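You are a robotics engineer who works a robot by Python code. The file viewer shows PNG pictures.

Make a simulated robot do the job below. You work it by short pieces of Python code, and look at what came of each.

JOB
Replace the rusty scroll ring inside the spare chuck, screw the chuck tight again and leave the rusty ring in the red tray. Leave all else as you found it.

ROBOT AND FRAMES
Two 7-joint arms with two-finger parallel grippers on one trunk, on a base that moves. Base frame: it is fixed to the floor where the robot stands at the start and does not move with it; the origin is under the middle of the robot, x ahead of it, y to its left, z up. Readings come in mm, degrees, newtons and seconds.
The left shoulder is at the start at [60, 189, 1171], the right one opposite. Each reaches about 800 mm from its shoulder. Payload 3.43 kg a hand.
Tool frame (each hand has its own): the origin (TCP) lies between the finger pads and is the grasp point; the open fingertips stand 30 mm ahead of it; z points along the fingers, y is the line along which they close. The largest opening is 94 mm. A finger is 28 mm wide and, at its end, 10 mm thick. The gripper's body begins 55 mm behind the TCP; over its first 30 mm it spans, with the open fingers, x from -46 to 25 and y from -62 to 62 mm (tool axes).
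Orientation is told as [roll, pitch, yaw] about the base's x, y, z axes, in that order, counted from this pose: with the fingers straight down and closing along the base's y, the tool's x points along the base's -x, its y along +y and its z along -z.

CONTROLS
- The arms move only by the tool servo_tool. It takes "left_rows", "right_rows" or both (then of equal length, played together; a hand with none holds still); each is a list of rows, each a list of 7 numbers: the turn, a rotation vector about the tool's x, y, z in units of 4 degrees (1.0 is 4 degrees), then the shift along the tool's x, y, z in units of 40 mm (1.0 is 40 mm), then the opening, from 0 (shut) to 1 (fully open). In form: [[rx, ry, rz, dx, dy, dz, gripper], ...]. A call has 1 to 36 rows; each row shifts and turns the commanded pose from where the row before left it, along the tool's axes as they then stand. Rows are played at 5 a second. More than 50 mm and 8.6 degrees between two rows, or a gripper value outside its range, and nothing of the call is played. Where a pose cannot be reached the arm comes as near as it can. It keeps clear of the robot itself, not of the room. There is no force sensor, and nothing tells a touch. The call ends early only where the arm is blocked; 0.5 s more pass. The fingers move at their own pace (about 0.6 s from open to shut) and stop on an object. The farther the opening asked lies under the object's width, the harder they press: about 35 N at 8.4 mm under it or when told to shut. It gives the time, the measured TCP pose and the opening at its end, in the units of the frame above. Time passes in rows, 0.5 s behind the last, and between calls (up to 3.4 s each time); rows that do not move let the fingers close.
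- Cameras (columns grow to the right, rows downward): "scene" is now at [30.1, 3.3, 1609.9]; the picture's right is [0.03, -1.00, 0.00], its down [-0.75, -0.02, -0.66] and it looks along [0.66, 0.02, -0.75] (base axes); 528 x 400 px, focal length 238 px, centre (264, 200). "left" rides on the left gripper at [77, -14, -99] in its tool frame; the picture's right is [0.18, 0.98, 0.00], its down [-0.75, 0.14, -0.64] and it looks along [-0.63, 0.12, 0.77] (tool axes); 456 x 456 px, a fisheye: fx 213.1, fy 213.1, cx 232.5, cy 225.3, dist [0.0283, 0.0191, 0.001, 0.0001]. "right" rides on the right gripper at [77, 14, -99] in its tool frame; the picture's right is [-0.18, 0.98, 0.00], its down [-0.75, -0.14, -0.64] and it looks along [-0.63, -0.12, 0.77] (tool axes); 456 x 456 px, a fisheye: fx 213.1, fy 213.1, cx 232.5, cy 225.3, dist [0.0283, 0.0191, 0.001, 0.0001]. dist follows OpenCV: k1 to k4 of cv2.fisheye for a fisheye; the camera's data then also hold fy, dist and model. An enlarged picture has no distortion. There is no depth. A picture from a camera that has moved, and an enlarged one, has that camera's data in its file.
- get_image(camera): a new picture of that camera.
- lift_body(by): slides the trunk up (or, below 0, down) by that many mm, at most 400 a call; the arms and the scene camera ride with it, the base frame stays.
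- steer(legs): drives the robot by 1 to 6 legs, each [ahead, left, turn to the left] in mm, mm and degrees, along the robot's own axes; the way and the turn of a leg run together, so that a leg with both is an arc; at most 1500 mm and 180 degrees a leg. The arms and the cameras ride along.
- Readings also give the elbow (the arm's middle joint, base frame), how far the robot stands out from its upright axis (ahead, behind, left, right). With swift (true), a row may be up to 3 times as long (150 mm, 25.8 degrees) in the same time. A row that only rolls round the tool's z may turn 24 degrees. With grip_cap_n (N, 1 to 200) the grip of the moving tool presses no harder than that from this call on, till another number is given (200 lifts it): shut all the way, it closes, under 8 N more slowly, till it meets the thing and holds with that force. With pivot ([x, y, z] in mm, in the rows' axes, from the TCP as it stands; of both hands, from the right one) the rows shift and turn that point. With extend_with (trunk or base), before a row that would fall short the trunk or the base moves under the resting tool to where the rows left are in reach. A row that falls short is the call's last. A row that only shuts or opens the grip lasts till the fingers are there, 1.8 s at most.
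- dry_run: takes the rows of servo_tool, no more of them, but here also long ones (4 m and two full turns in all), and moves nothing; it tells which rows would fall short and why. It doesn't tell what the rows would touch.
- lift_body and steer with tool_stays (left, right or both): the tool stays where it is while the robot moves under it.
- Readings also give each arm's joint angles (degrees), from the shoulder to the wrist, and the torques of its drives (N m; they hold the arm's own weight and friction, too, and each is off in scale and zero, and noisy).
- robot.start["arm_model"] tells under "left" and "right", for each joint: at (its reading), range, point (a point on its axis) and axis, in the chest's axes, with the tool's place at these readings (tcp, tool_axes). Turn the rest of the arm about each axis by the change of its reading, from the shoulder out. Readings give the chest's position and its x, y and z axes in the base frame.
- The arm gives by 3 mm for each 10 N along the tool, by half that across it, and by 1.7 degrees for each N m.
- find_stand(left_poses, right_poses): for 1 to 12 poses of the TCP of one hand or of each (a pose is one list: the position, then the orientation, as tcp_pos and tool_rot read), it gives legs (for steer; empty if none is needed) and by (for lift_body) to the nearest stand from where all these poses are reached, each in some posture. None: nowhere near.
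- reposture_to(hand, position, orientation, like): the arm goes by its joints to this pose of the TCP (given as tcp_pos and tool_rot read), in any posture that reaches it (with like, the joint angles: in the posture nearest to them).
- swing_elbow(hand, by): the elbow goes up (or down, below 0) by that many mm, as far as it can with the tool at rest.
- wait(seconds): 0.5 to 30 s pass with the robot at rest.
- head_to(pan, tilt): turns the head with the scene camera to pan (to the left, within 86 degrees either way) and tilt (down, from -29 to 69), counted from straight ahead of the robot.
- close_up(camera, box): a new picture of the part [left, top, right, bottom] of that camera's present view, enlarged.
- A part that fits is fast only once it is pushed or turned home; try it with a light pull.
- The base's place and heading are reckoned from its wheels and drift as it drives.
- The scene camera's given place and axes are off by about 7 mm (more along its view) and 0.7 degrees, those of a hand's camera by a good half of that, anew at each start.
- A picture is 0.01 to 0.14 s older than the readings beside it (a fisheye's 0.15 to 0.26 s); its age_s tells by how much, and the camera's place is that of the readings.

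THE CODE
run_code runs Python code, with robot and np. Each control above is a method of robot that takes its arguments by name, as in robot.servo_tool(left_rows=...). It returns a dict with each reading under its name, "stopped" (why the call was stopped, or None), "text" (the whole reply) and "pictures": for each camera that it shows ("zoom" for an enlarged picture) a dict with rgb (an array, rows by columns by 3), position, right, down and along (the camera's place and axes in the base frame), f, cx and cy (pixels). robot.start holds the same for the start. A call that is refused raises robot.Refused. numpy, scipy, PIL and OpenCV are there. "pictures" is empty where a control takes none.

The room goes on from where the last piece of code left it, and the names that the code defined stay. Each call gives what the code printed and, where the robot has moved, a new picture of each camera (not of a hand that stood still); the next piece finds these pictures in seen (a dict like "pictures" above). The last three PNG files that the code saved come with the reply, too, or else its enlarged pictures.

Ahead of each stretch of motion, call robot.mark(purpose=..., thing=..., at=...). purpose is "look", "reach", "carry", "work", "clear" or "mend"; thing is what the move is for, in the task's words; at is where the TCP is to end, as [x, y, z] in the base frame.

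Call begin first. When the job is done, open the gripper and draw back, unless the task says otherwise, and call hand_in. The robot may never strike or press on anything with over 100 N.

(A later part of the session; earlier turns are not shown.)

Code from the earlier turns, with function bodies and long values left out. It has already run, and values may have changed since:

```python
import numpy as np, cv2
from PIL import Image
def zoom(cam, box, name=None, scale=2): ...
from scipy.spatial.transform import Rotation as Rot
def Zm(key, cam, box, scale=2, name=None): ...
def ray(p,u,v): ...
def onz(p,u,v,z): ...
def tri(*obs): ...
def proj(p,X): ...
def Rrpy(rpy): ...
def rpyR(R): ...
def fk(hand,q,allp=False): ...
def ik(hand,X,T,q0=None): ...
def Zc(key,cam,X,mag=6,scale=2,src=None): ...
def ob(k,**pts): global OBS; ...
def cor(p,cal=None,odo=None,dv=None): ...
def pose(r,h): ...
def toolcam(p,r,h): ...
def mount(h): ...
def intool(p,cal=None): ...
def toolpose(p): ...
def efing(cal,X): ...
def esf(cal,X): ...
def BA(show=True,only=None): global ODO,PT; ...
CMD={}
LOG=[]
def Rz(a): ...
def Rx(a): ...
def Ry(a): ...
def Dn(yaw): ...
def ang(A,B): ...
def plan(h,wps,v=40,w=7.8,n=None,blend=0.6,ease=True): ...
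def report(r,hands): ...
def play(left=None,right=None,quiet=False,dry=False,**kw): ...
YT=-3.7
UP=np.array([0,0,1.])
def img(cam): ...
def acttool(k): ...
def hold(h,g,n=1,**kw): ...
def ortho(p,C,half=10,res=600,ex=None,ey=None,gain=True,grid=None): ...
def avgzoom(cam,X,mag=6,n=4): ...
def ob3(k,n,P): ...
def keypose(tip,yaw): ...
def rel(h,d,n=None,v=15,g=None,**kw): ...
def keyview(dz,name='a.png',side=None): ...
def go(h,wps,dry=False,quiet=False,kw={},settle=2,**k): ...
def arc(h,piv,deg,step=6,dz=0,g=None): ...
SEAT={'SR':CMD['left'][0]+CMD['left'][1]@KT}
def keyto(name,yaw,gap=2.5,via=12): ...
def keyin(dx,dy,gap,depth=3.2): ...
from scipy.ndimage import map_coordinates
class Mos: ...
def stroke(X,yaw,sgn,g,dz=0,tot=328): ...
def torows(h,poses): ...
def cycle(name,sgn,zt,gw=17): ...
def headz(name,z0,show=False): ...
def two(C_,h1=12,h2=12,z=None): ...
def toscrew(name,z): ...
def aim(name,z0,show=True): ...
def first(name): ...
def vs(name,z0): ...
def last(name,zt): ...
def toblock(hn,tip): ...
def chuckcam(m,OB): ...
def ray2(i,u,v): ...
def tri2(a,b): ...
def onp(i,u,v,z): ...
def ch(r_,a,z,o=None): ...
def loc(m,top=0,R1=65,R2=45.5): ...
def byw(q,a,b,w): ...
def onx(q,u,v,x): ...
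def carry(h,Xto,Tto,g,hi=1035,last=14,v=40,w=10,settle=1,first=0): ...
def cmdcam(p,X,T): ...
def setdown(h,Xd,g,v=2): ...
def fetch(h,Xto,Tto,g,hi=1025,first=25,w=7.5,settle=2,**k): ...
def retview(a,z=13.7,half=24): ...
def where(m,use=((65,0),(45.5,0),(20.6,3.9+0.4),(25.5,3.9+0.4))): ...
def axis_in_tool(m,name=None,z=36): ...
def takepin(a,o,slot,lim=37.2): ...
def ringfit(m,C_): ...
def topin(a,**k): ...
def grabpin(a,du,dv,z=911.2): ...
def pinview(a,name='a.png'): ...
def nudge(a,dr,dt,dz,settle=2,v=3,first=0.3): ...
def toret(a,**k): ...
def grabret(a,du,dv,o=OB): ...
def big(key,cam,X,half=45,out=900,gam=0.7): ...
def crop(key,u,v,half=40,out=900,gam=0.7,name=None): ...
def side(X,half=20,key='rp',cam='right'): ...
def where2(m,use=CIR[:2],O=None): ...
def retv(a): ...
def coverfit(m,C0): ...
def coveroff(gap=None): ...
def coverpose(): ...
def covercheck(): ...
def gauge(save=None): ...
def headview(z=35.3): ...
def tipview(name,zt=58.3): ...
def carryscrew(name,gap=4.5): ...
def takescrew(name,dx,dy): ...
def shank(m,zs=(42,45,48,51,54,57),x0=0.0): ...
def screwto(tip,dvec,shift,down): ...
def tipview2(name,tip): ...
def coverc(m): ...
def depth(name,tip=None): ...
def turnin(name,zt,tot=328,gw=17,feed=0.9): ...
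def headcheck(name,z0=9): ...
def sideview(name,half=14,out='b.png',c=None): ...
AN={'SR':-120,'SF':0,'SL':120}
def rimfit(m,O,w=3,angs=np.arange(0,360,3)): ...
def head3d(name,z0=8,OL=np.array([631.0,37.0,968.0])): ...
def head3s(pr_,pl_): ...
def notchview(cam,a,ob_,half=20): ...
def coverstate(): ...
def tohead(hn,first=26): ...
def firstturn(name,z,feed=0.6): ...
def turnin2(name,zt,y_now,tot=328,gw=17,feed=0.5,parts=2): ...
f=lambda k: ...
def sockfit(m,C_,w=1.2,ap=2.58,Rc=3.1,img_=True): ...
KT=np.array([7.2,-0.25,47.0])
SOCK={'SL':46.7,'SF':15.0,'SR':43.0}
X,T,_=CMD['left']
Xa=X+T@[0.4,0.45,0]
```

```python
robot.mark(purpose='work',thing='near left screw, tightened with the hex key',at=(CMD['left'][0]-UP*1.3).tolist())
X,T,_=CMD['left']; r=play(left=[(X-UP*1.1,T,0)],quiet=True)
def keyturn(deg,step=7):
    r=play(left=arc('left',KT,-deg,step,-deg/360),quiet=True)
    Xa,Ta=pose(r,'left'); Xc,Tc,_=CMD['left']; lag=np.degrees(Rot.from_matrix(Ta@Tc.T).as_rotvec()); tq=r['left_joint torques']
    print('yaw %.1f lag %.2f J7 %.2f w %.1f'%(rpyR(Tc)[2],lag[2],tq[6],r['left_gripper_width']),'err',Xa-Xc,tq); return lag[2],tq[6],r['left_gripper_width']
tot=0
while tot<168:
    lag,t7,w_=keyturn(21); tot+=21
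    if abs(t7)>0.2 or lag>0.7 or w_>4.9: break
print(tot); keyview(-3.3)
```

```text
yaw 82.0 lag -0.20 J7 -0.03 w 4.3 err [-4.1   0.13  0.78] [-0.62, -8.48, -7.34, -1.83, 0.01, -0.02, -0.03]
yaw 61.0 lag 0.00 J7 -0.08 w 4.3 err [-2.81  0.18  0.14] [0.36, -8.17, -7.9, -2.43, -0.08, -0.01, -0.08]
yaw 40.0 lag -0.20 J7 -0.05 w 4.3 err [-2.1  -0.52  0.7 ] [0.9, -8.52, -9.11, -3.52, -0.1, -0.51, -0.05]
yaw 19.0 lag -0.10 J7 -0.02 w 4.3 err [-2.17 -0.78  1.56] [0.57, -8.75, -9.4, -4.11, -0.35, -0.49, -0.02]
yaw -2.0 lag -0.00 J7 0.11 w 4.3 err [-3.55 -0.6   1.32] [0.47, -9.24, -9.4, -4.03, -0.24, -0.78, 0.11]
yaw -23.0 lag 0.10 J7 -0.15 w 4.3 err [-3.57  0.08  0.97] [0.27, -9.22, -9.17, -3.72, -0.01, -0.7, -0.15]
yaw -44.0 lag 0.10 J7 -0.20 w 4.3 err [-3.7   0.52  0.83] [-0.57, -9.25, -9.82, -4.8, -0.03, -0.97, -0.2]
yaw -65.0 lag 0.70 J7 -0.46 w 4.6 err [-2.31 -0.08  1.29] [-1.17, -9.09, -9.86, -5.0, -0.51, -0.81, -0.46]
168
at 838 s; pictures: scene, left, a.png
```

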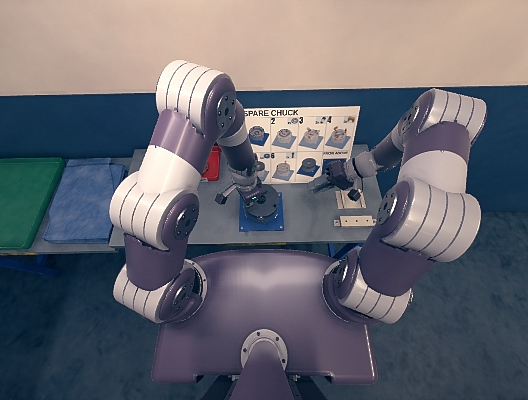

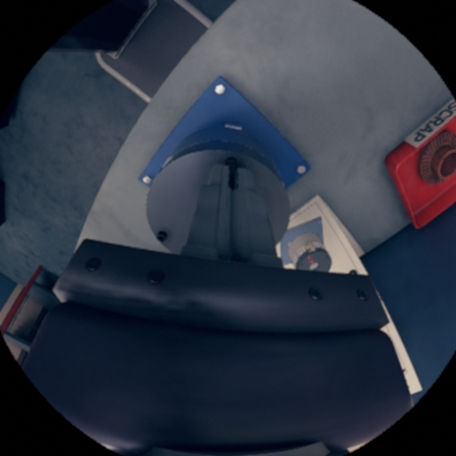

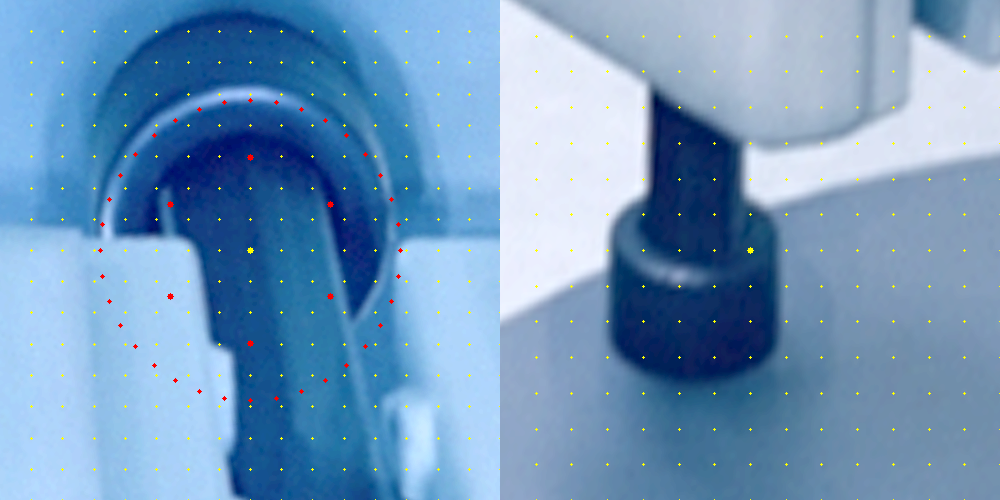

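```python
CMD_=CMD['left']; X,T,_=CMD['left']; r=play(left=[(X+[-1.0,-0.3,0],T,0)],quiet=True); print(r['left_joint torques'])
for k in range(4):
    lag,t7,w_=keyturn(5)
    if abs(t7)>0.95 or w_>5.8: break
keyview(-3.3)
```

```text
[-1.18, -8.79, -8.59, -3.27, -0.28, -0.33, -0.48]
yaw -70.0 lag 0.90 J7 -0.47 w 4.6 err [-2.94 -0.62  0.8 ] [-0.97, -8.1, -7.91, -3.16, -0.48, -0.26, -0.47]
yaw -75.0 lag 0.90 J7 -0.50 w 4.7 err [-1.35  2.19  1.72] [-1.1, -7.5, -7.88, -3.01, -0.65, -0.21, -0.5]
yaw -80.0 lag 1.00 J7 -0.55 w 4.7 err [-1.24  2.25  1.73] [-1.79, -8.4, -7.46, -1.9, -0.54, -0.01, -0.55]
yaw -85.0 lag 1.10 J7 -0.47 w 4.6 err [-1.82  1.85 -0.15] [-0.94, -8.72, -8.57, -2.8, -0.66, -0.08, -0.47]
at 841 s; pictures: scene, left, a.png
```

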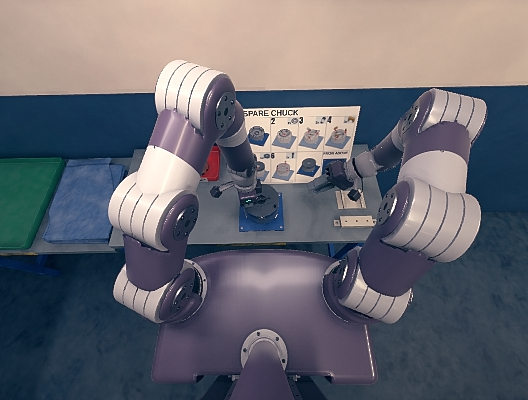

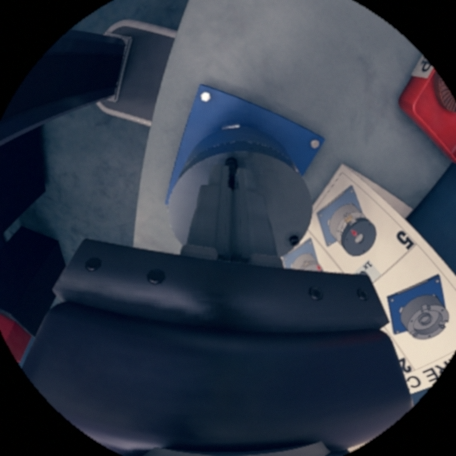

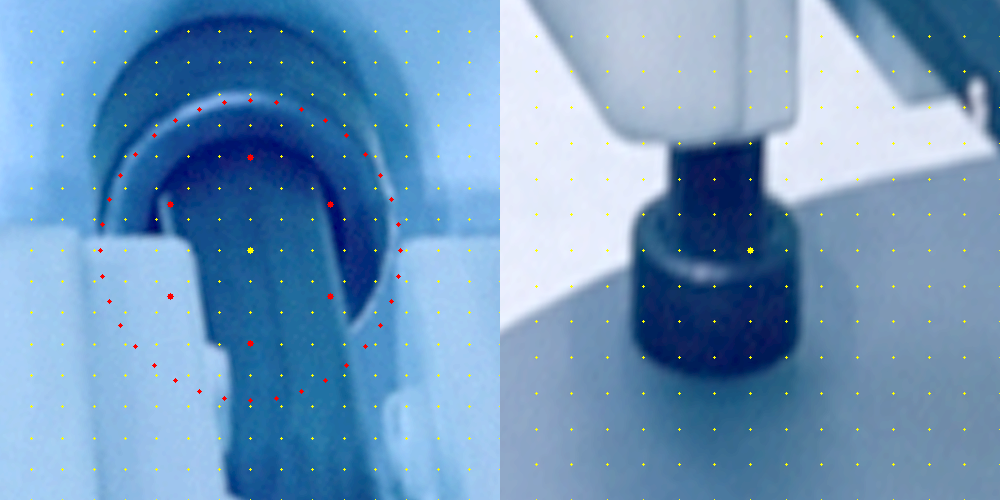

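```python
for cm,r_ in LOG:
    X_,T_,g_=cm['left']
    if r_['time_s']<140 and g_==0 and T_[2,2]<-0.99 and X_[2]<1030:
        Xa,Ta=pose(r_,'left'); print(r_['time_s'],'tip',(X_+T_@[7.65,-0.2,47]).round(1),'yaw %.1f lag %.2f J7 %.2f w %.1f'%(rpyR(T_)[2],np.degrees(Rot.from_matrix(Ta@T_.T).as_rotvec())[2],r_['left_joint torques'][6],r_['left_gripper_width']))
mr=Mos('right',mag=6); X,T,_=CMD['left']
side(X+T@[-25,0,17],half=40,key='rp'); Zc('sc','scene',X+T@[-25,0,17],6)
```

```text
23.8 tip [598.1  -8.9 977.8] yaw -63.7 lag -0.00 J7 -0.03 w 4.5
25.4 tip [598.   -9.4 972. ] yaw -63.7 lag -0.00 J7 -0.06 w 4.5
26.4 tip [598.   -9.4 972. ] yaw -51.7 lag -0.40 J7 -0.01 w 4.5
27.5 tip [598.   -9.4 972. ] yaw -39.7 lag 0.20 J7 -0.03 w 4.5
27.8 tip [598.   -9.4 972. ] yaw -39.7 lag -0.00 J7 -0.07 w 4.5
28.6 tip [598.   -9.4 972. ] yaw -27.7 lag 0.20 J7 0.04 w 4.5
29.4 tip [598.   -9.4 972. ] yaw -15.7 lag -0.10 J7 -0.01 w 4.5
30.3 tip [598.   -9.4 972. ] yaw 2.3 lag 0.10 J7 -0.07 w 4.5
31.5 tip [598.   -9.4 972. ] yaw 26.3 lag 0.10 J7 -0.05 w 4.5
31.7 tip [598.   -9.4 972. ] yaw 26.3 lag 0.00 J7 -0.04 w 4.5
38.6 tip [684.2  33.4 977.7] yaw -63.7 lag -0.00 J7 0.00 w 4.5
39.7 tip [685.4  33.8 972. ] yaw -63.7 lag -0.00 J7 -0.01 w 4.5
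40.7 tip [685.4  33.8 972. ] yaw -55.7 lag 0.00 J7 0.11 w 4.5
49.5 tip [604.7  87.  977.7] yaw -63.7 lag -0.20 J7 0.01 w 4.5
50.6 tip [604.4  87.7 972.1] yaw -63.7 lag -0.10 J7 0.00 w 4.5
at 841 s; pictures: rp.png, sc.png
```

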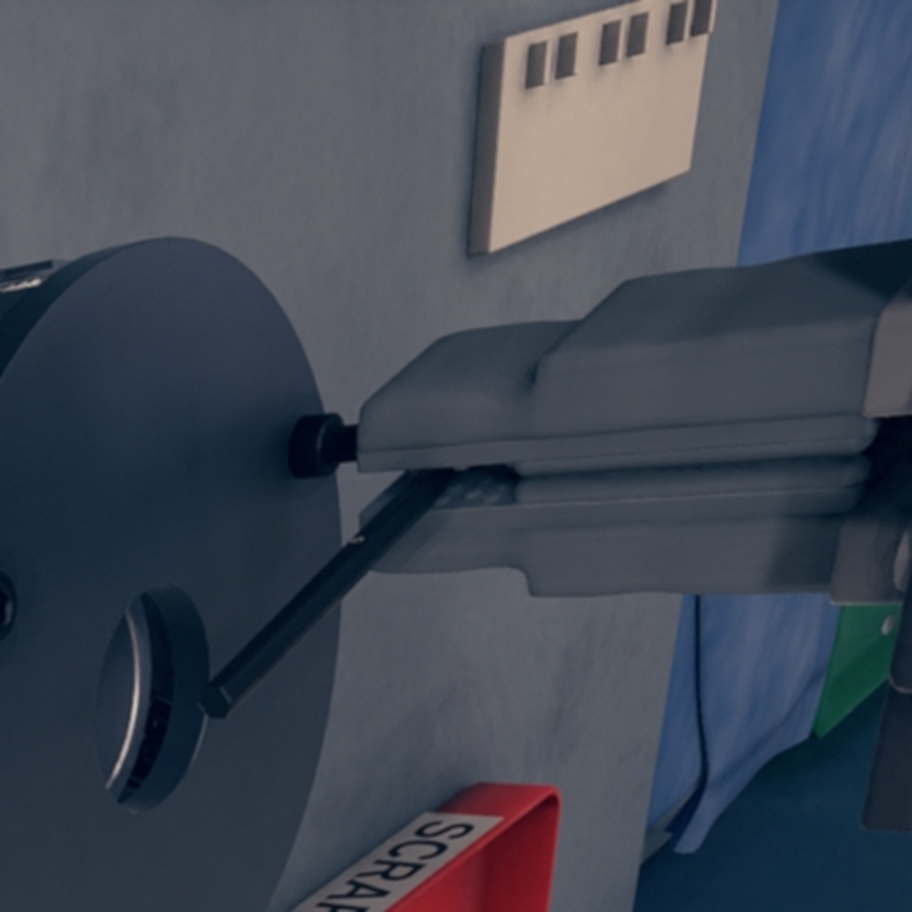

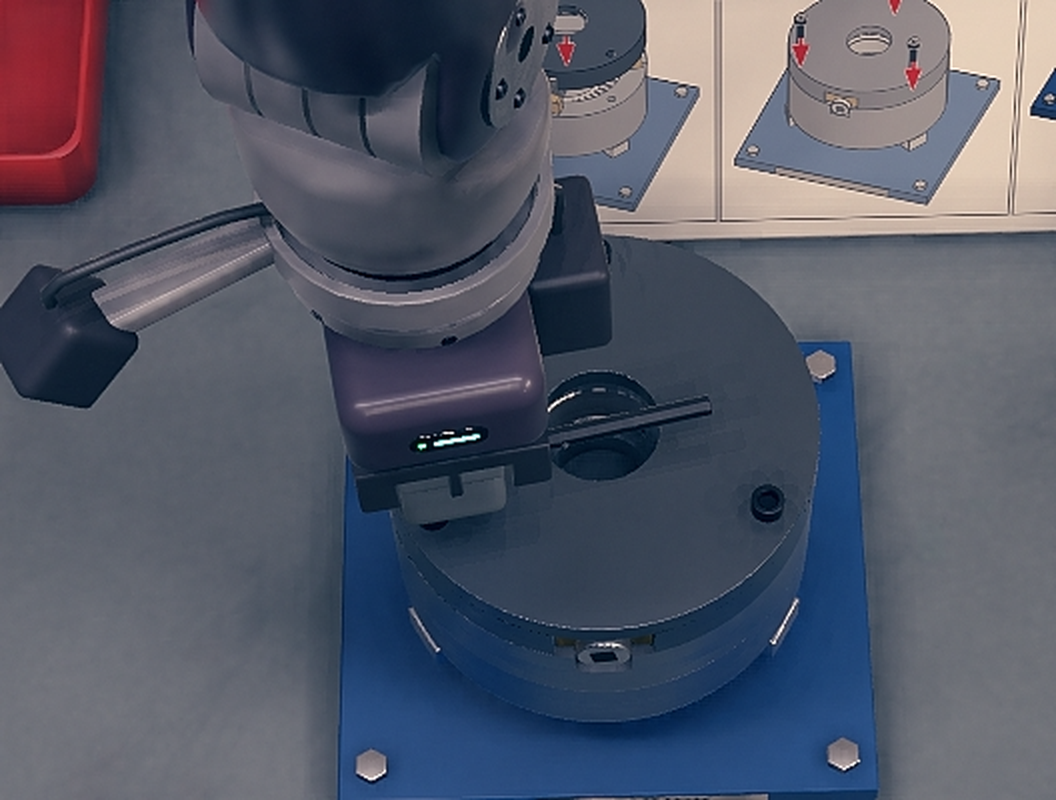

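```python
def sockzoom(dz=-3.6):
    X,T,_=CMD['left']; p0=img('left'); u,v=proj(intool(p0),KT+[0,0,dz])[0]; acc=0
    for k in range(6):
        w=14+k*0.7; p=dict(zoom('left',[u-w,v-w,u+w,v+w])); p['cam']='left'; q=intool(p)
        a=(399.5-np.arange(800))/800*12; P=KT+[0,0,dz]+a[:,None,None]*np.array([1,0,0])+a[None,:,None]*np.array([0,-1,0]); uv=proj(q,P.reshape(-1,3))-0.5
        acc=acc+np.stack([map_coordinates(q['rgb'][...,c].astype(float),[uv[:,1],uv[:,0]],order=1).reshape(800,800) for c in range(3)],-1)
    I=acc.mean(2)/6; c_=I[150:500,150:650]; lo,hi=np.percentile(c_,0.5),np.percentile(c_,85)
    return (np.clip((I-lo)/(hi-lo),0,1)**0.7*255).astype(np.uint8)
sz0=sockzoom(); Image.fromarray(sz0).save('a.png')
```

```text
at 841 s; pictures: a.png
```

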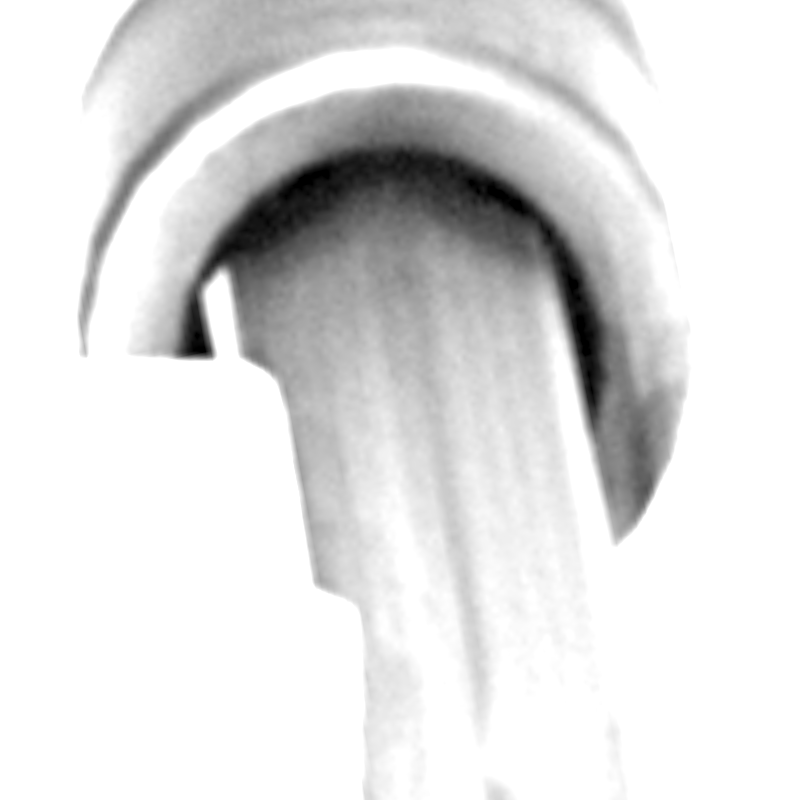

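```python
X,T,_=CMD['left']; CMD['left'][0]=X.copy()
r=play(left=[(X+[0,0.6,0],T,0)],quiet=True)
for k in range(6):
    lag,t7,w_=keyturn(6)
    if abs(t7)>0.95 or w_>5.8 or abs(t7)<0.25: break
keyview(-3.3); X,T,_=CMD['left']; Zc('sc','scene',X+T@[-25,0,17],6)
```

```text
yaw -91.0 lag 1.30 J7 -0.67 w 4.6 err [-3.07  0.8   1.56] [-0.88, -8.84, -8.42, -2.78, -0.67, -0.13, -0.67]
yaw -97.0 lag 1.20 J7 -0.88 w 5.1 err [-2.61  0.57  1.58] [-1.38, -8.84, -8.28, -2.92, -0.59, -0.25, -0.88]
yaw -103.0 lag 1.50 J7 -0.93 w 5.5 err [-0.67 -1.13  1.2 ] [-2.07, -8.37, -7.71, -1.73, -0.49, 0.04, -0.93]
yaw -109.0 lag 1.50 J7 -0.89 w 6.5 err [-0.13 -1.21  1.21] [-2.25, -7.72, -6.64, -1.02, -0.64, 0.15, -0.89]
at 844 s; pictures: scene, left, a.png, sc.png
```

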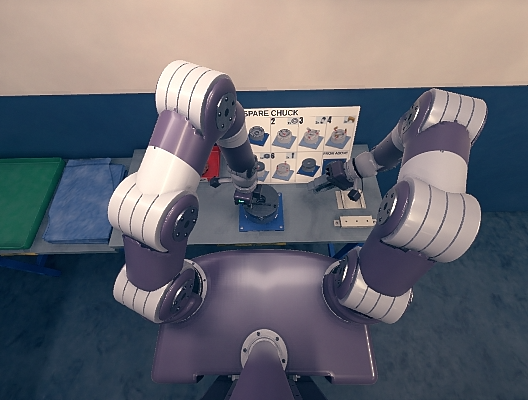

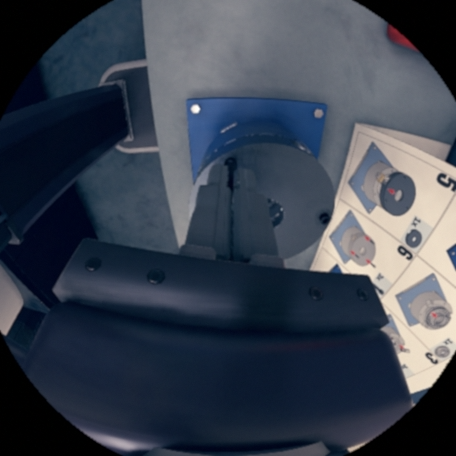

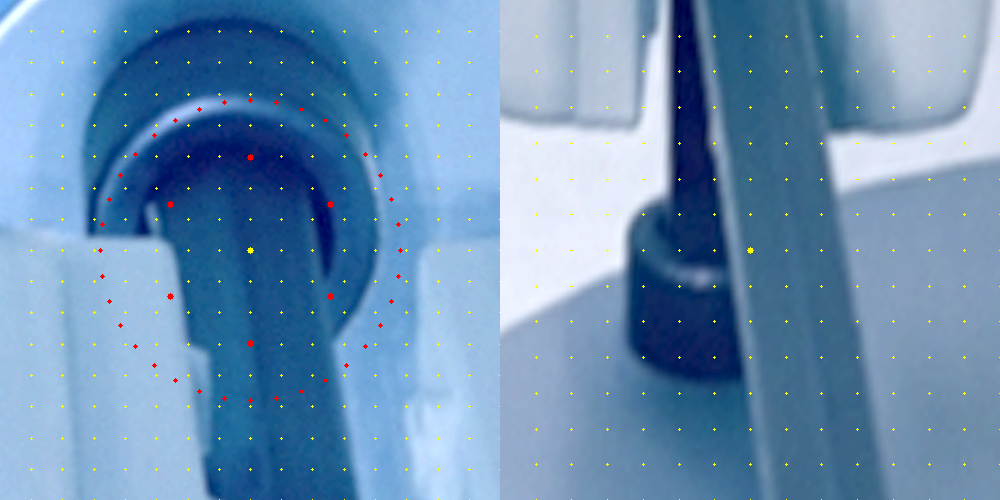

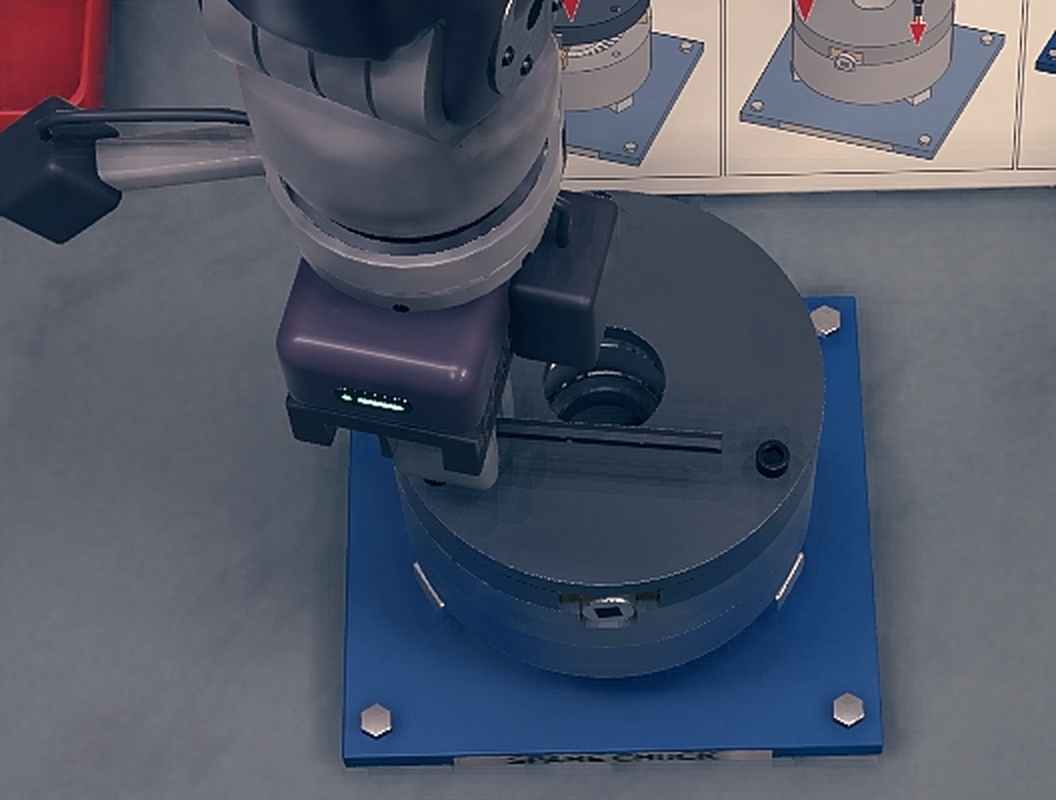

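```python
for k in range(3):
    lag,t7,w_=keyturn(-5.5)
    if t7>-0.15: break
keyview(-3.3); X,T,_=CMD['left']; Zc('sc','scene',X+T@[-25,0,17],6)
```

```text
yaw -103.5 lag 1.20 J7 -0.71 w 4.9 err [-1.1  -0.94  1.2 ] [-1.66, -7.5, -7.87, -2.49, -0.44, -0.04, -0.71]
yaw -98.0 lag 0.00 J7 0.20 w 4.3 err [-1.29 -1.04  1.18] [-1.5, -8.57, -9.05, -3.87, -0.43, -0.61, 0.2]
at 845 s; pictures: scene, left, a.png, sc.png
```

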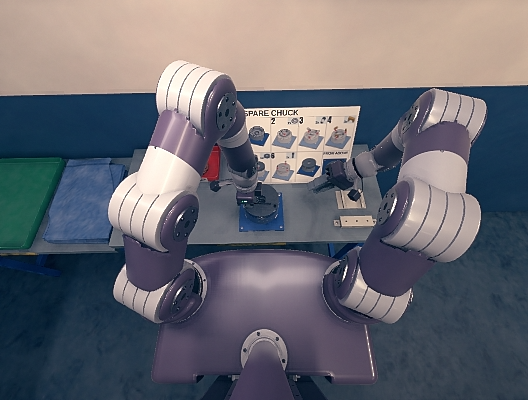

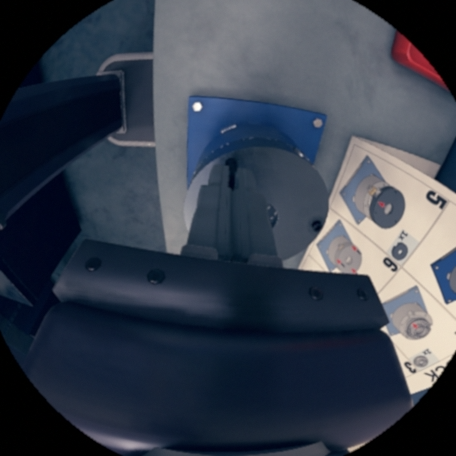

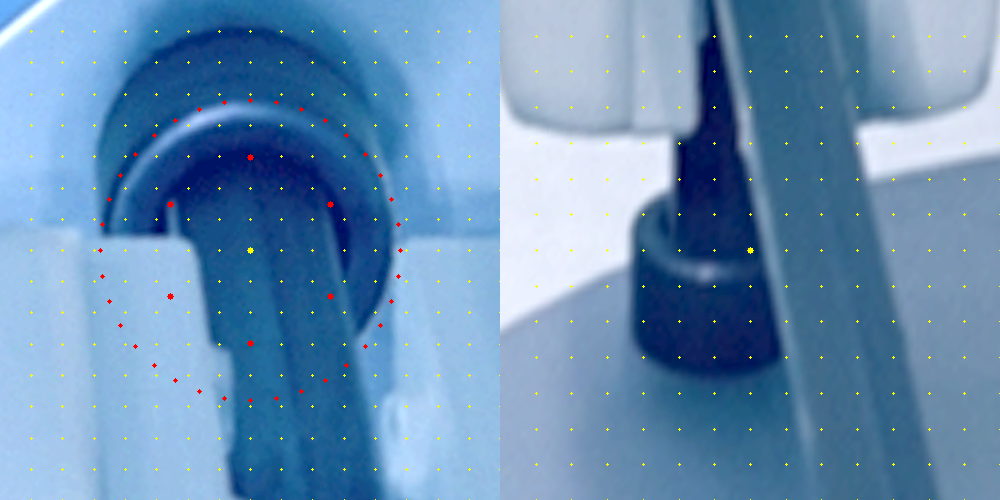

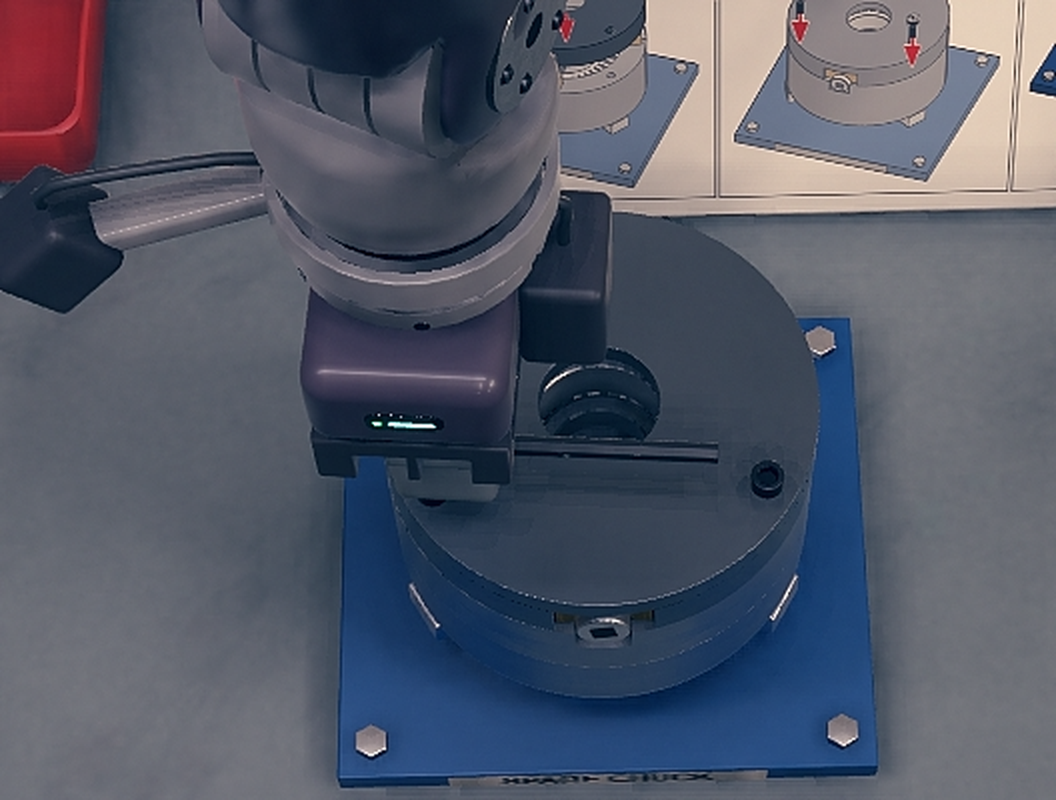

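```python
def keynext(name,yk,off=(0.6,0.3),gap=3.2,unload=None):
    X,T,_=CMD['left']; c0=X+T@KT; y0=rpyR(T)[2]; y0=(y0+200)%360-200
    tip=SEAT[name]+UP*(3.2+gap)+[off[0],off[1],0]; Xk,Tk=keypose(tip,yk)
    robot.mark(purpose='reach',thing='next screw, with the hex key',at=Xk.tolist())
    y1=y0 if unload is None else unload
    kp=lambda c,y:keypose(c,y)+(0,)
    top=tip+UP*9; c1=c0+UP*9
    w=[kp(c0+UP*0.8,y1)+(1,),kp(c1,y1)+(4,)]+[kp(c1+(top-c1)*k+UP*7*np.sin(np.pi*k),y1+(yk-y1)*k) for k in (0.25,0.5,0.75,1.0)]+[kp(tip,yk)+(4,)]
    p=plan('left',w,v=30,w=15,blend=0.35); p+=[p[-1]]*2
    assert play(left=p,dry=True)
    r=play(left=p,swift=True); keyview(1.6)
print(CMD['left'][0]+CMD['left'][1]@KT-SEAT['SL'])
keynext('SF',YT+SOCK['SF']+60,unload=-99.2)
m=Mos('left',mag=6); c,nr=rimfit(m,np.array([630.0,38.5,968.0])); print(c,nr)
Image.fromarray(np.hstack([m.ortho(ch(56,AN[n_],6,c),7,560,grid=1) for n_ in ('SL','SR')])).save('b.png')
```

```text
[1.02 0.66 1.14]
dry 20 every row is in reach
left t 848.8 pos [ 686.    40.3 1026.4] err [-2.09 -0.66  1.02] rot err [ 0.19 -0.06  0.  ] w 4.3 
   q [-24.0, 43.3, 12.3, 97.7, -0.6, 26.8, 100.9] tq [-0.19, -9.99, -9.58, -3.48, -0.09, 0.11, -0.03] chest z 1281.2
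[630.11  39.6  966.85] 81
at 849 s; pictures: scene, left, a.png, b.png
```

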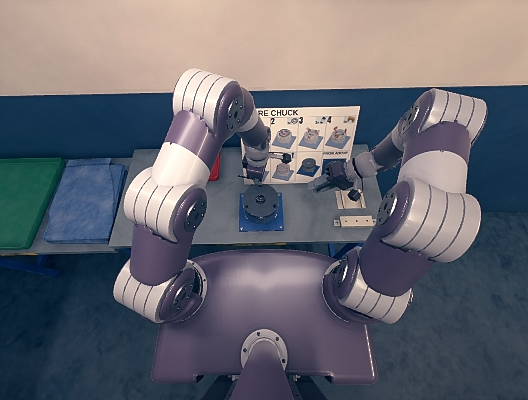

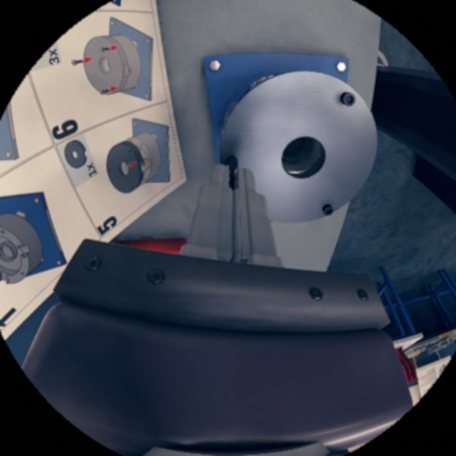

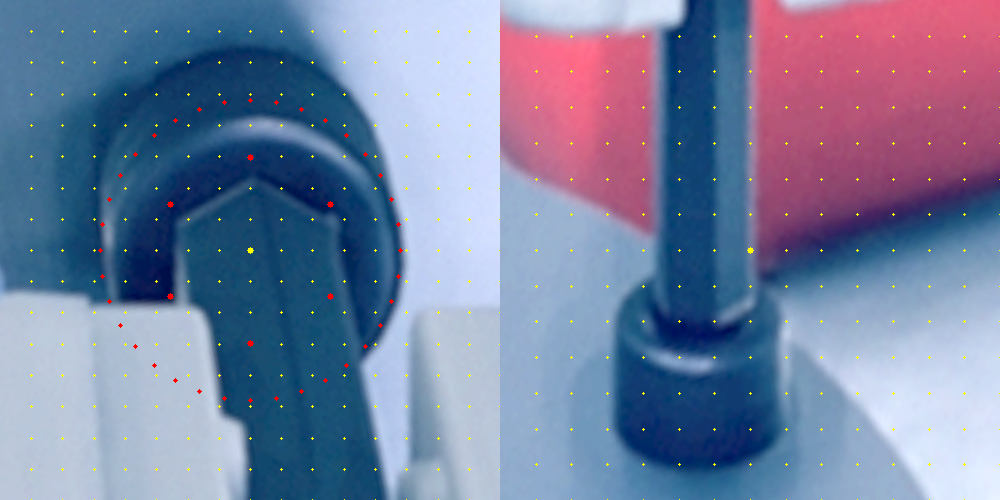

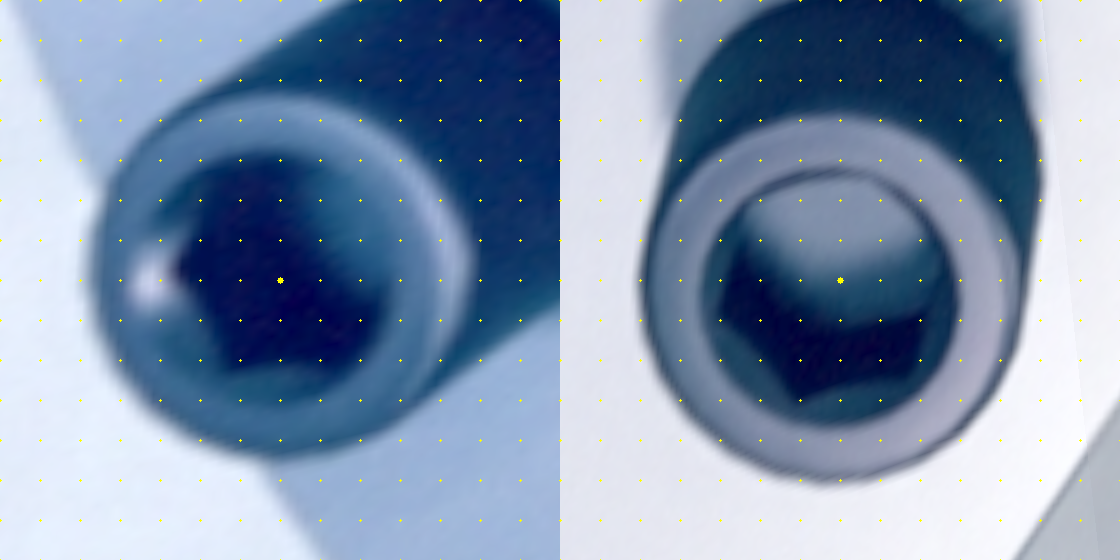

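```python
X,T,_=CMD['left']; Xa=X+T@[-0.55,0.0,0]
go('left',[(Xa-UP*1.1,T,0,1.1),(Xa-UP*4.0,T,0,1.5)],blend=0,ease=False); keyview(-2.2)
```

```text
left t 850.1 pos [ 686.1   40.7 1021.7] err [-2.16 -0.78  0.32] rot err [ 0.19 -0.06  0.  ] w 4.3 
   q [-24.0, 43.8, 12.5, 97.5, -0.6, 26.3, 100.9] tq [-0.25, -10.14, -9.35, -3.39, -0.13, -0.03, 0.01] chest z 1281.2
at 850 s; pictures: scene, left, a.png
```

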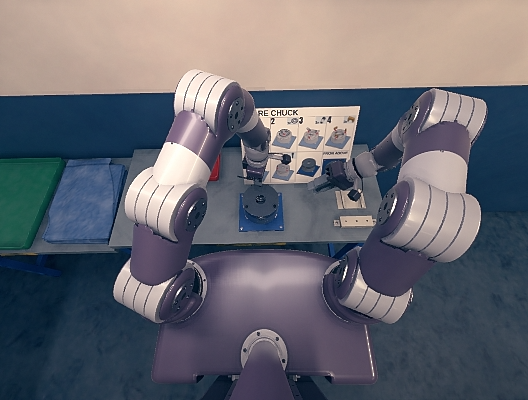

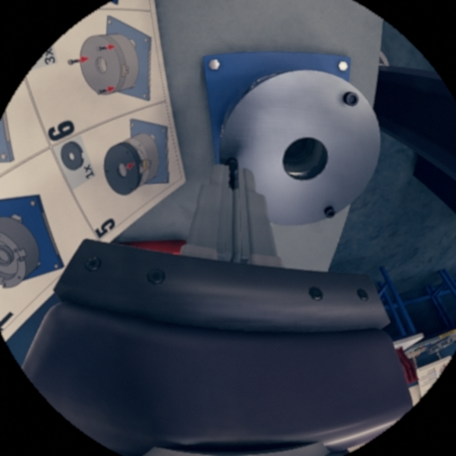

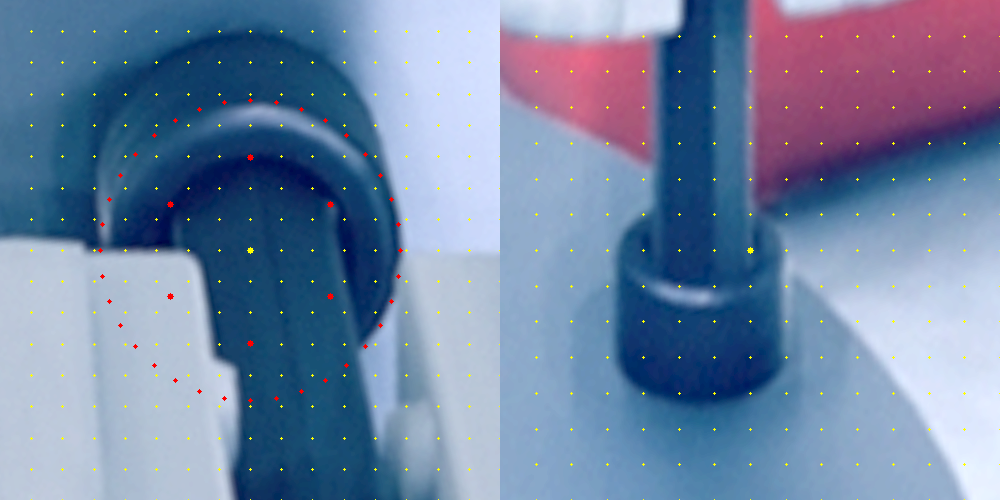

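```python
def tighten(what,maxdeg=250):
    robot.mark(purpose='work',thing=what+', tightened with the hex key',at=(CMD['left'][0]-UP*1.5).tolist())
    X,T,_=CMD['left']; r=play(left=[(X-UP*1.1,T,0)],quiet=True); tot=0; step=28
    while tot<maxdeg:
        lag,t7,w_=keyturn(step); tot+=step; t_=max(-t7,(lag-0.1)/1.7)
        if -t7>0.78 or w_>5.3: break
        step=28 if t_<0.16 else 14 if t_<0.5 else 7
    print('turned',tot); return tot
tighten('far screw'); keyview(-3.3)
```

```text
yaw 43.3 lag -0.20 J7 -0.08 w 4.3 err [-1.76 -0.8   1.2 ] [-0.34, -9.72, -9.34, -3.96, -0.03, -0.35, -0.08]
yaw 15.3 lag -0.00 J7 -0.02 w 4.3 err [-3.07 -0.22  1.28] [0.16, -9.89, -9.67, -4.24, -0.12, -0.47, -0.02]
yaw -12.7 lag -0.10 J7 -0.04 w 4.3 err [-2.97 -0.84  1.96] [0.12, -10.92, -10.35, -5.24, -0.21, -0.75, -0.04]
yaw -40.7 lag -0.20 J7 0.00 w 4.3 err [-2.61  0.93  0.73] [0.26, -10.84, -10.84, -5.88, -0.41, -0.78, 0.0]
yaw -68.7 lag 0.20 J7 -0.11 w 4.3 err [-2.74 -0.36  1.61] [-0.38, -9.96, -11.09, -5.65, -0.2, -0.65, -0.11]
yaw -96.7 lag 0.60 J7 -0.38 w 4.6 err [-2.4  -0.4   0.59] [-2.78, -10.27, -9.74, -4.23, -0.06, -0.43, -0.38]
yaw -110.7 lag 1.00 J7 -0.61 w 4.7 err [-3.58  0.55  1.33] [-1.31, -10.07, -10.51, -4.98, -0.3, -0.47, -0.61]
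yaw -117.7 lag 1.00 J7 -0.65 w 4.7 err [-2.07 -0.49  0.85] [-2.95, -9.94, -10.04, -4.33, -0.22, -0.2, -0.65]
yaw -124.7 lag 1.20 J7 -0.71 w 4.8 err [-1.8  -0.52  0.87] [-3.09, -10.63, -10.21, -4.89, -0.32, -0.6, -0.71]
yaw -131.7 lag 1.60 J7 -0.85 w 5.4 err [-1.19 -1.24  2.59] [-2.06, -9.78, -9.58, -4.01, -0.3, 0.02, -0.85]
turned 203
at 860 s; pictures: scene, left, a.png
```

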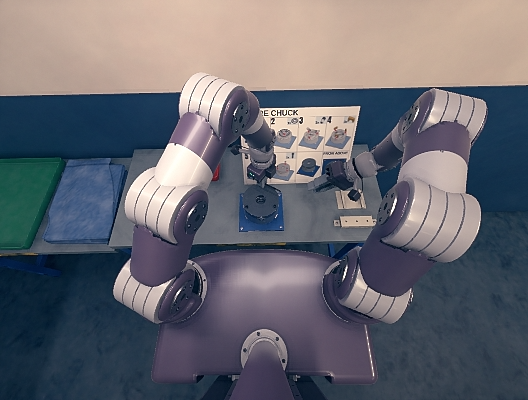

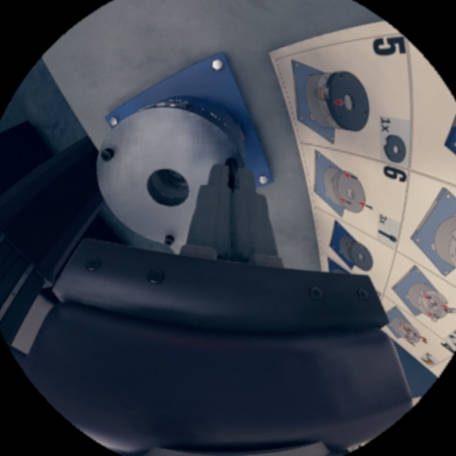

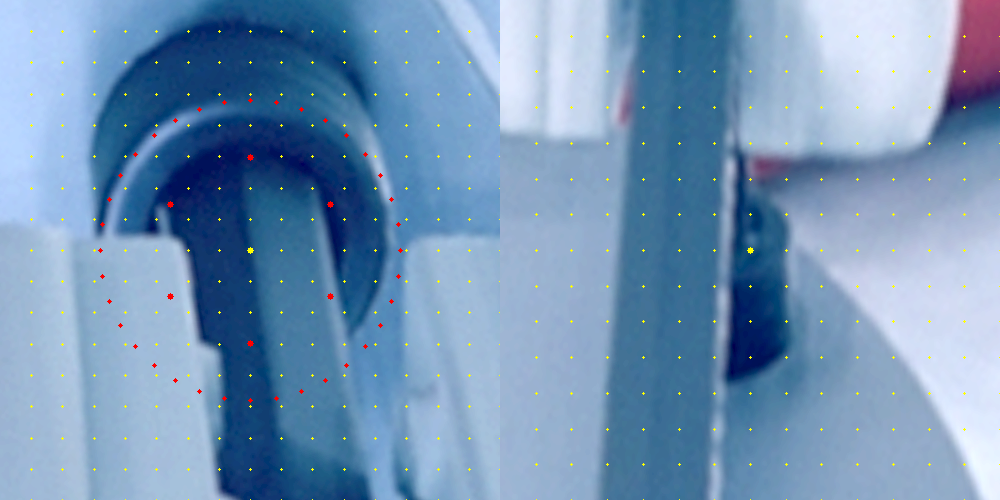

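```python
lag,t7,w_=keyturn(-6.0)
SOCK['SR']=43.5
keynext('SR',YT+SOCK['SR']+60)
m=Mos('left',mag=6); c,nr=rimfit(m,np.array([630.0,38.5,968.0])); print(c,nr)
Image.fromarray(np.hstack([m.ortho(ch(56,AN[n_],6,c),7,560,grid=1) for n_ in ('SL','SF')])).save('b.png')
prev=None
for cm,r_ in LOG:
    X_,T_,g_=cm['right']
    if 55<r_['time_s']<230: print(r_['time_s'],X_.round(1),round(rpyR(T_)[2]),g_,r_['right_gripper_width'],end=' | ')
```

```text
yaw -125.7 lag 0.10 J7 -0.23 w 4.4 err [-1.89 -0.99  2.57] [-2.17, -10.42, -10.88, -5.68, 0.0, -0.71, -0.23]
dry 24 every row is in reach
left t 865.6 pos [ 595.3   -2.7 1028.2] err [-1.86 -0.67  2.82] rot err [0.01 0.51 0.  ] w 4.4 
   q [-36.7, 33.5, 22.2, 104.0, 0.8, 20.6, 140.9] tq [-0.14, -8.69, -8.67, -3.2, -0.08, 0.08, -0.07] chest z 1281.6
[629.41  39.58 967.27] 63
56.2 [ 620. -150. 1065.] -4 22 21.5 | 61.2 [ 597.3   -7.6 1009.8] -142 20 20.2 | 62.7 [ 597.6   -8.6 1000.3] -142 0 8.7 | 66.1 [ 597.6   -8.6 1001.2] -174 0 8.3 | 66.9 [ 597.6   -8.6 1001.2] -174 17 17.2 | 74.4 [ 597.6   -7.8 1002.1] -174 17 16.6 | 81.9 [ 597.6   -7.8 1003. ] -174 17 17.4 | 89.4 [ 597.6   -7.8 1003.9] -174 17 16.8 | 96.9 [ 597.6   -7.8 1004.8] -174 17 17.3 | 104.4 [ 597.6   -7.8 1005.7] -174 17 16.7 | 105.1 [ 597.6   -7.5 1003.4] -174 0 8.7 | 106.2 [ 597.6   -7.5 1006.4] -174 0 8.7 | 107.6 [ 597.6   -7.5 1042.4] -174 0 8.7 | 112.2 [ 551.  -276.9  943.8] -4 0 8.7 | 113.2 [ 553.8 -276.7  937.3] -4 0 8.7 | 114.3 [ 554.8 -276.9  928.3] -4 0 8.7 | 115.0 [ 554.8 -276.9  922.3] -4 0 8.7 | 115.6 [ 554.8 -276.9  922.3] -4 20 19.6 | 119.8 [ 683.6   35.8 1009.3] -141 20 19.6 | 121.2 [ 684.7   34.  1000.6] -141 0 8.6 | 124.6 [ 684.7   34.  1001.5] -173 0 8.5 | 125.3 [ 684.7   34.  1001.5] -173 17 16.5 | 132.9 [ 684.7   34.  1002.4] -173 17 16.7 | 140.5 [ 684.7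   34.  1003.3] -173 17 17.5 | 147.8 [ 684.2   35.5 1004. ] -173 0 8.6 | 148.7 [ 684.2   35.5 1007. ] -173 0 8.6 | 154.0 [ 552.6 -317.   942.8] -4 0 8.6 | 155.1 [ 553.2 -316.   932.8] -4 0 8.6 | 156.0 [ 553.2 -316.4  922. ] -4 0 8.6 | 156.6 [ 553.2 -316.4  922. ] -4 20 20.2 | 161.1 [ 602.8   89.5 1009.3] -129 20 20.2 | 162.4 [ 602.3   89.  1000.6] -129 0 8.3 | 165.8 [ 602.3   89.  1001.5] -161 0 8.3 | 166.5 [ 602.3   89.  1001.5] -161 17 17.2 | 173.8 [ 602.3   89.  1002.4] -161 17 16.9 | 181.3 [ 602.3   89.  1003.3] -161 17 17.4 | 188.4 [ 602.3   89.  1004. ] -161 0 8.3 | 189.2 [ 602.3   89.  1007. ] -161 0 8.3 | 194.7 [ 550.1 -356.9  942.8] -4 0 8.3 | 196.0 [ 551.3 -356.4  932.8] -4 0 8.3 | 197.0 [ 551.  -356.4  922.3] -4 0 8.3 | 197.7 [ 551.  -356.4  922.3] -4 20 20.4 | 201.9 [ 625.2    0.5 1005. ] -4 66 66.5 | 203.1 [626.8   0.4 990. ] -4 66 66.5 | 208.3 [626.8   0.4 990. ] -4 0 52.2 | 209.4 [626.8   0.4 999. ] -4 0 52.2 | 215.2 [ 618.  -183.   909.5] -4 0 52.2 | 218.5 [ 618.  -183.   902.5] -4 0 52.2 | 219.3 [ 618.  -183.   902.5] -4 66 66.0 | 223.1 [ 637.5   -2.9 1111.8] -4 22 22.5 | 224.8 [ 639.    15.7 1090.8] -4 0 4.6 | 225.4 [ 639.    15.7 1090.8] -4 0 4.6 | 229.0 [ 620. -150. 1018.] -4 0 4.6 |
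at 866 s; pictures: scene, left, a.png, b.png
```

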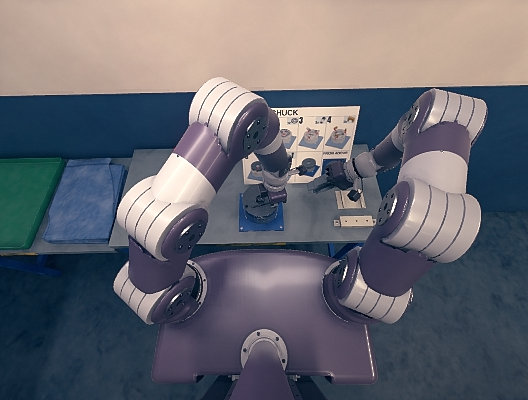

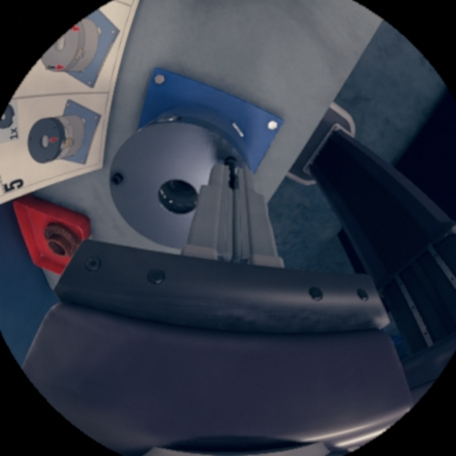

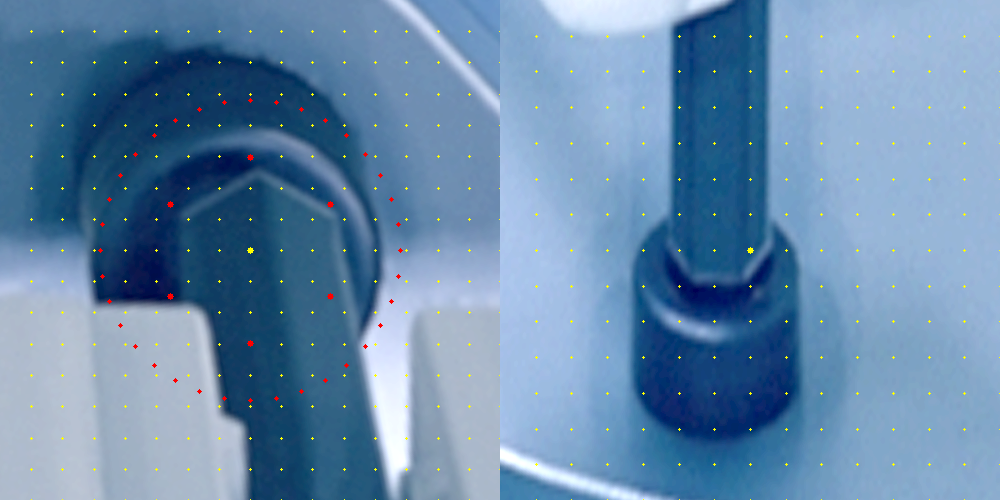

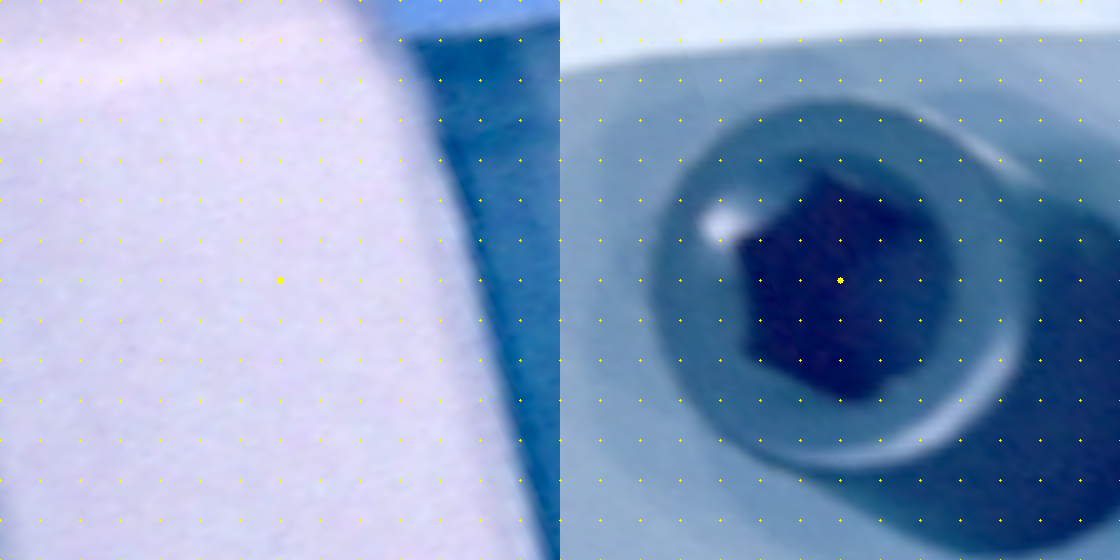

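```python
X,T,_=CMD['left']; Xa=X+T@[-1.55,-0.6,0]
go('left',[(Xa-UP*1.4,T,0,1.2)],blend=0,ease=False); keyview(1.0)
```

```text
left t 866.5 pos [ 596.4   -2.4 1026.3] err [-1.09 -2.    2.32] rot err [0.01 0.51 0.  ] w 4.4 
   q [-36.5, 33.6, 22.3, 104.1, 0.8, 20.3, 140.7] tq [-0.18, -8.75, -8.93, -2.94, -0.07, 0.08, -0.06] chest z 1281.6
at 867 s; pictures: scene, a.png
```

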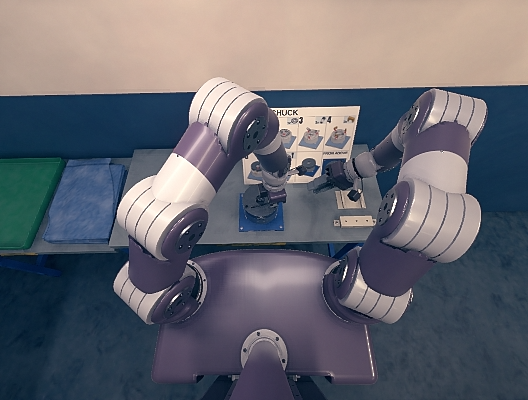

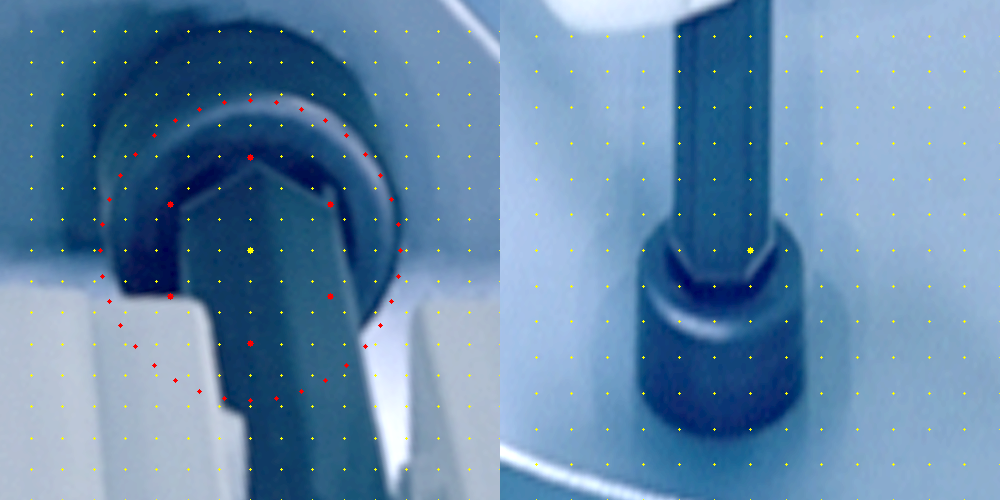

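```python
X,T,_=CMD['left']; Xa=X+T@[-0.3,-0.1,0]
go('left',[(Xa-UP*1.0,T,0,1.1),(Xa-UP*3.8,T,0,1.5)],blend=0,ease=False); keyview(-2.3)
```

```text
left t 867.6 pos [ 597.3   -0.9 1023.3] err [-0.24 -0.81  3.12] rot err [-0.28  0.46 -0.1 ] w 4.4 
   q [-36.2, 33.8, 22.5, 104.0, 1.5, 19.8, 139.6] tq [0.56, -7.18, -7.23, -2.31, -0.36, 0.19, 0.02] chest z 1280.7
at 868 s; pictures: scene, a.png
```

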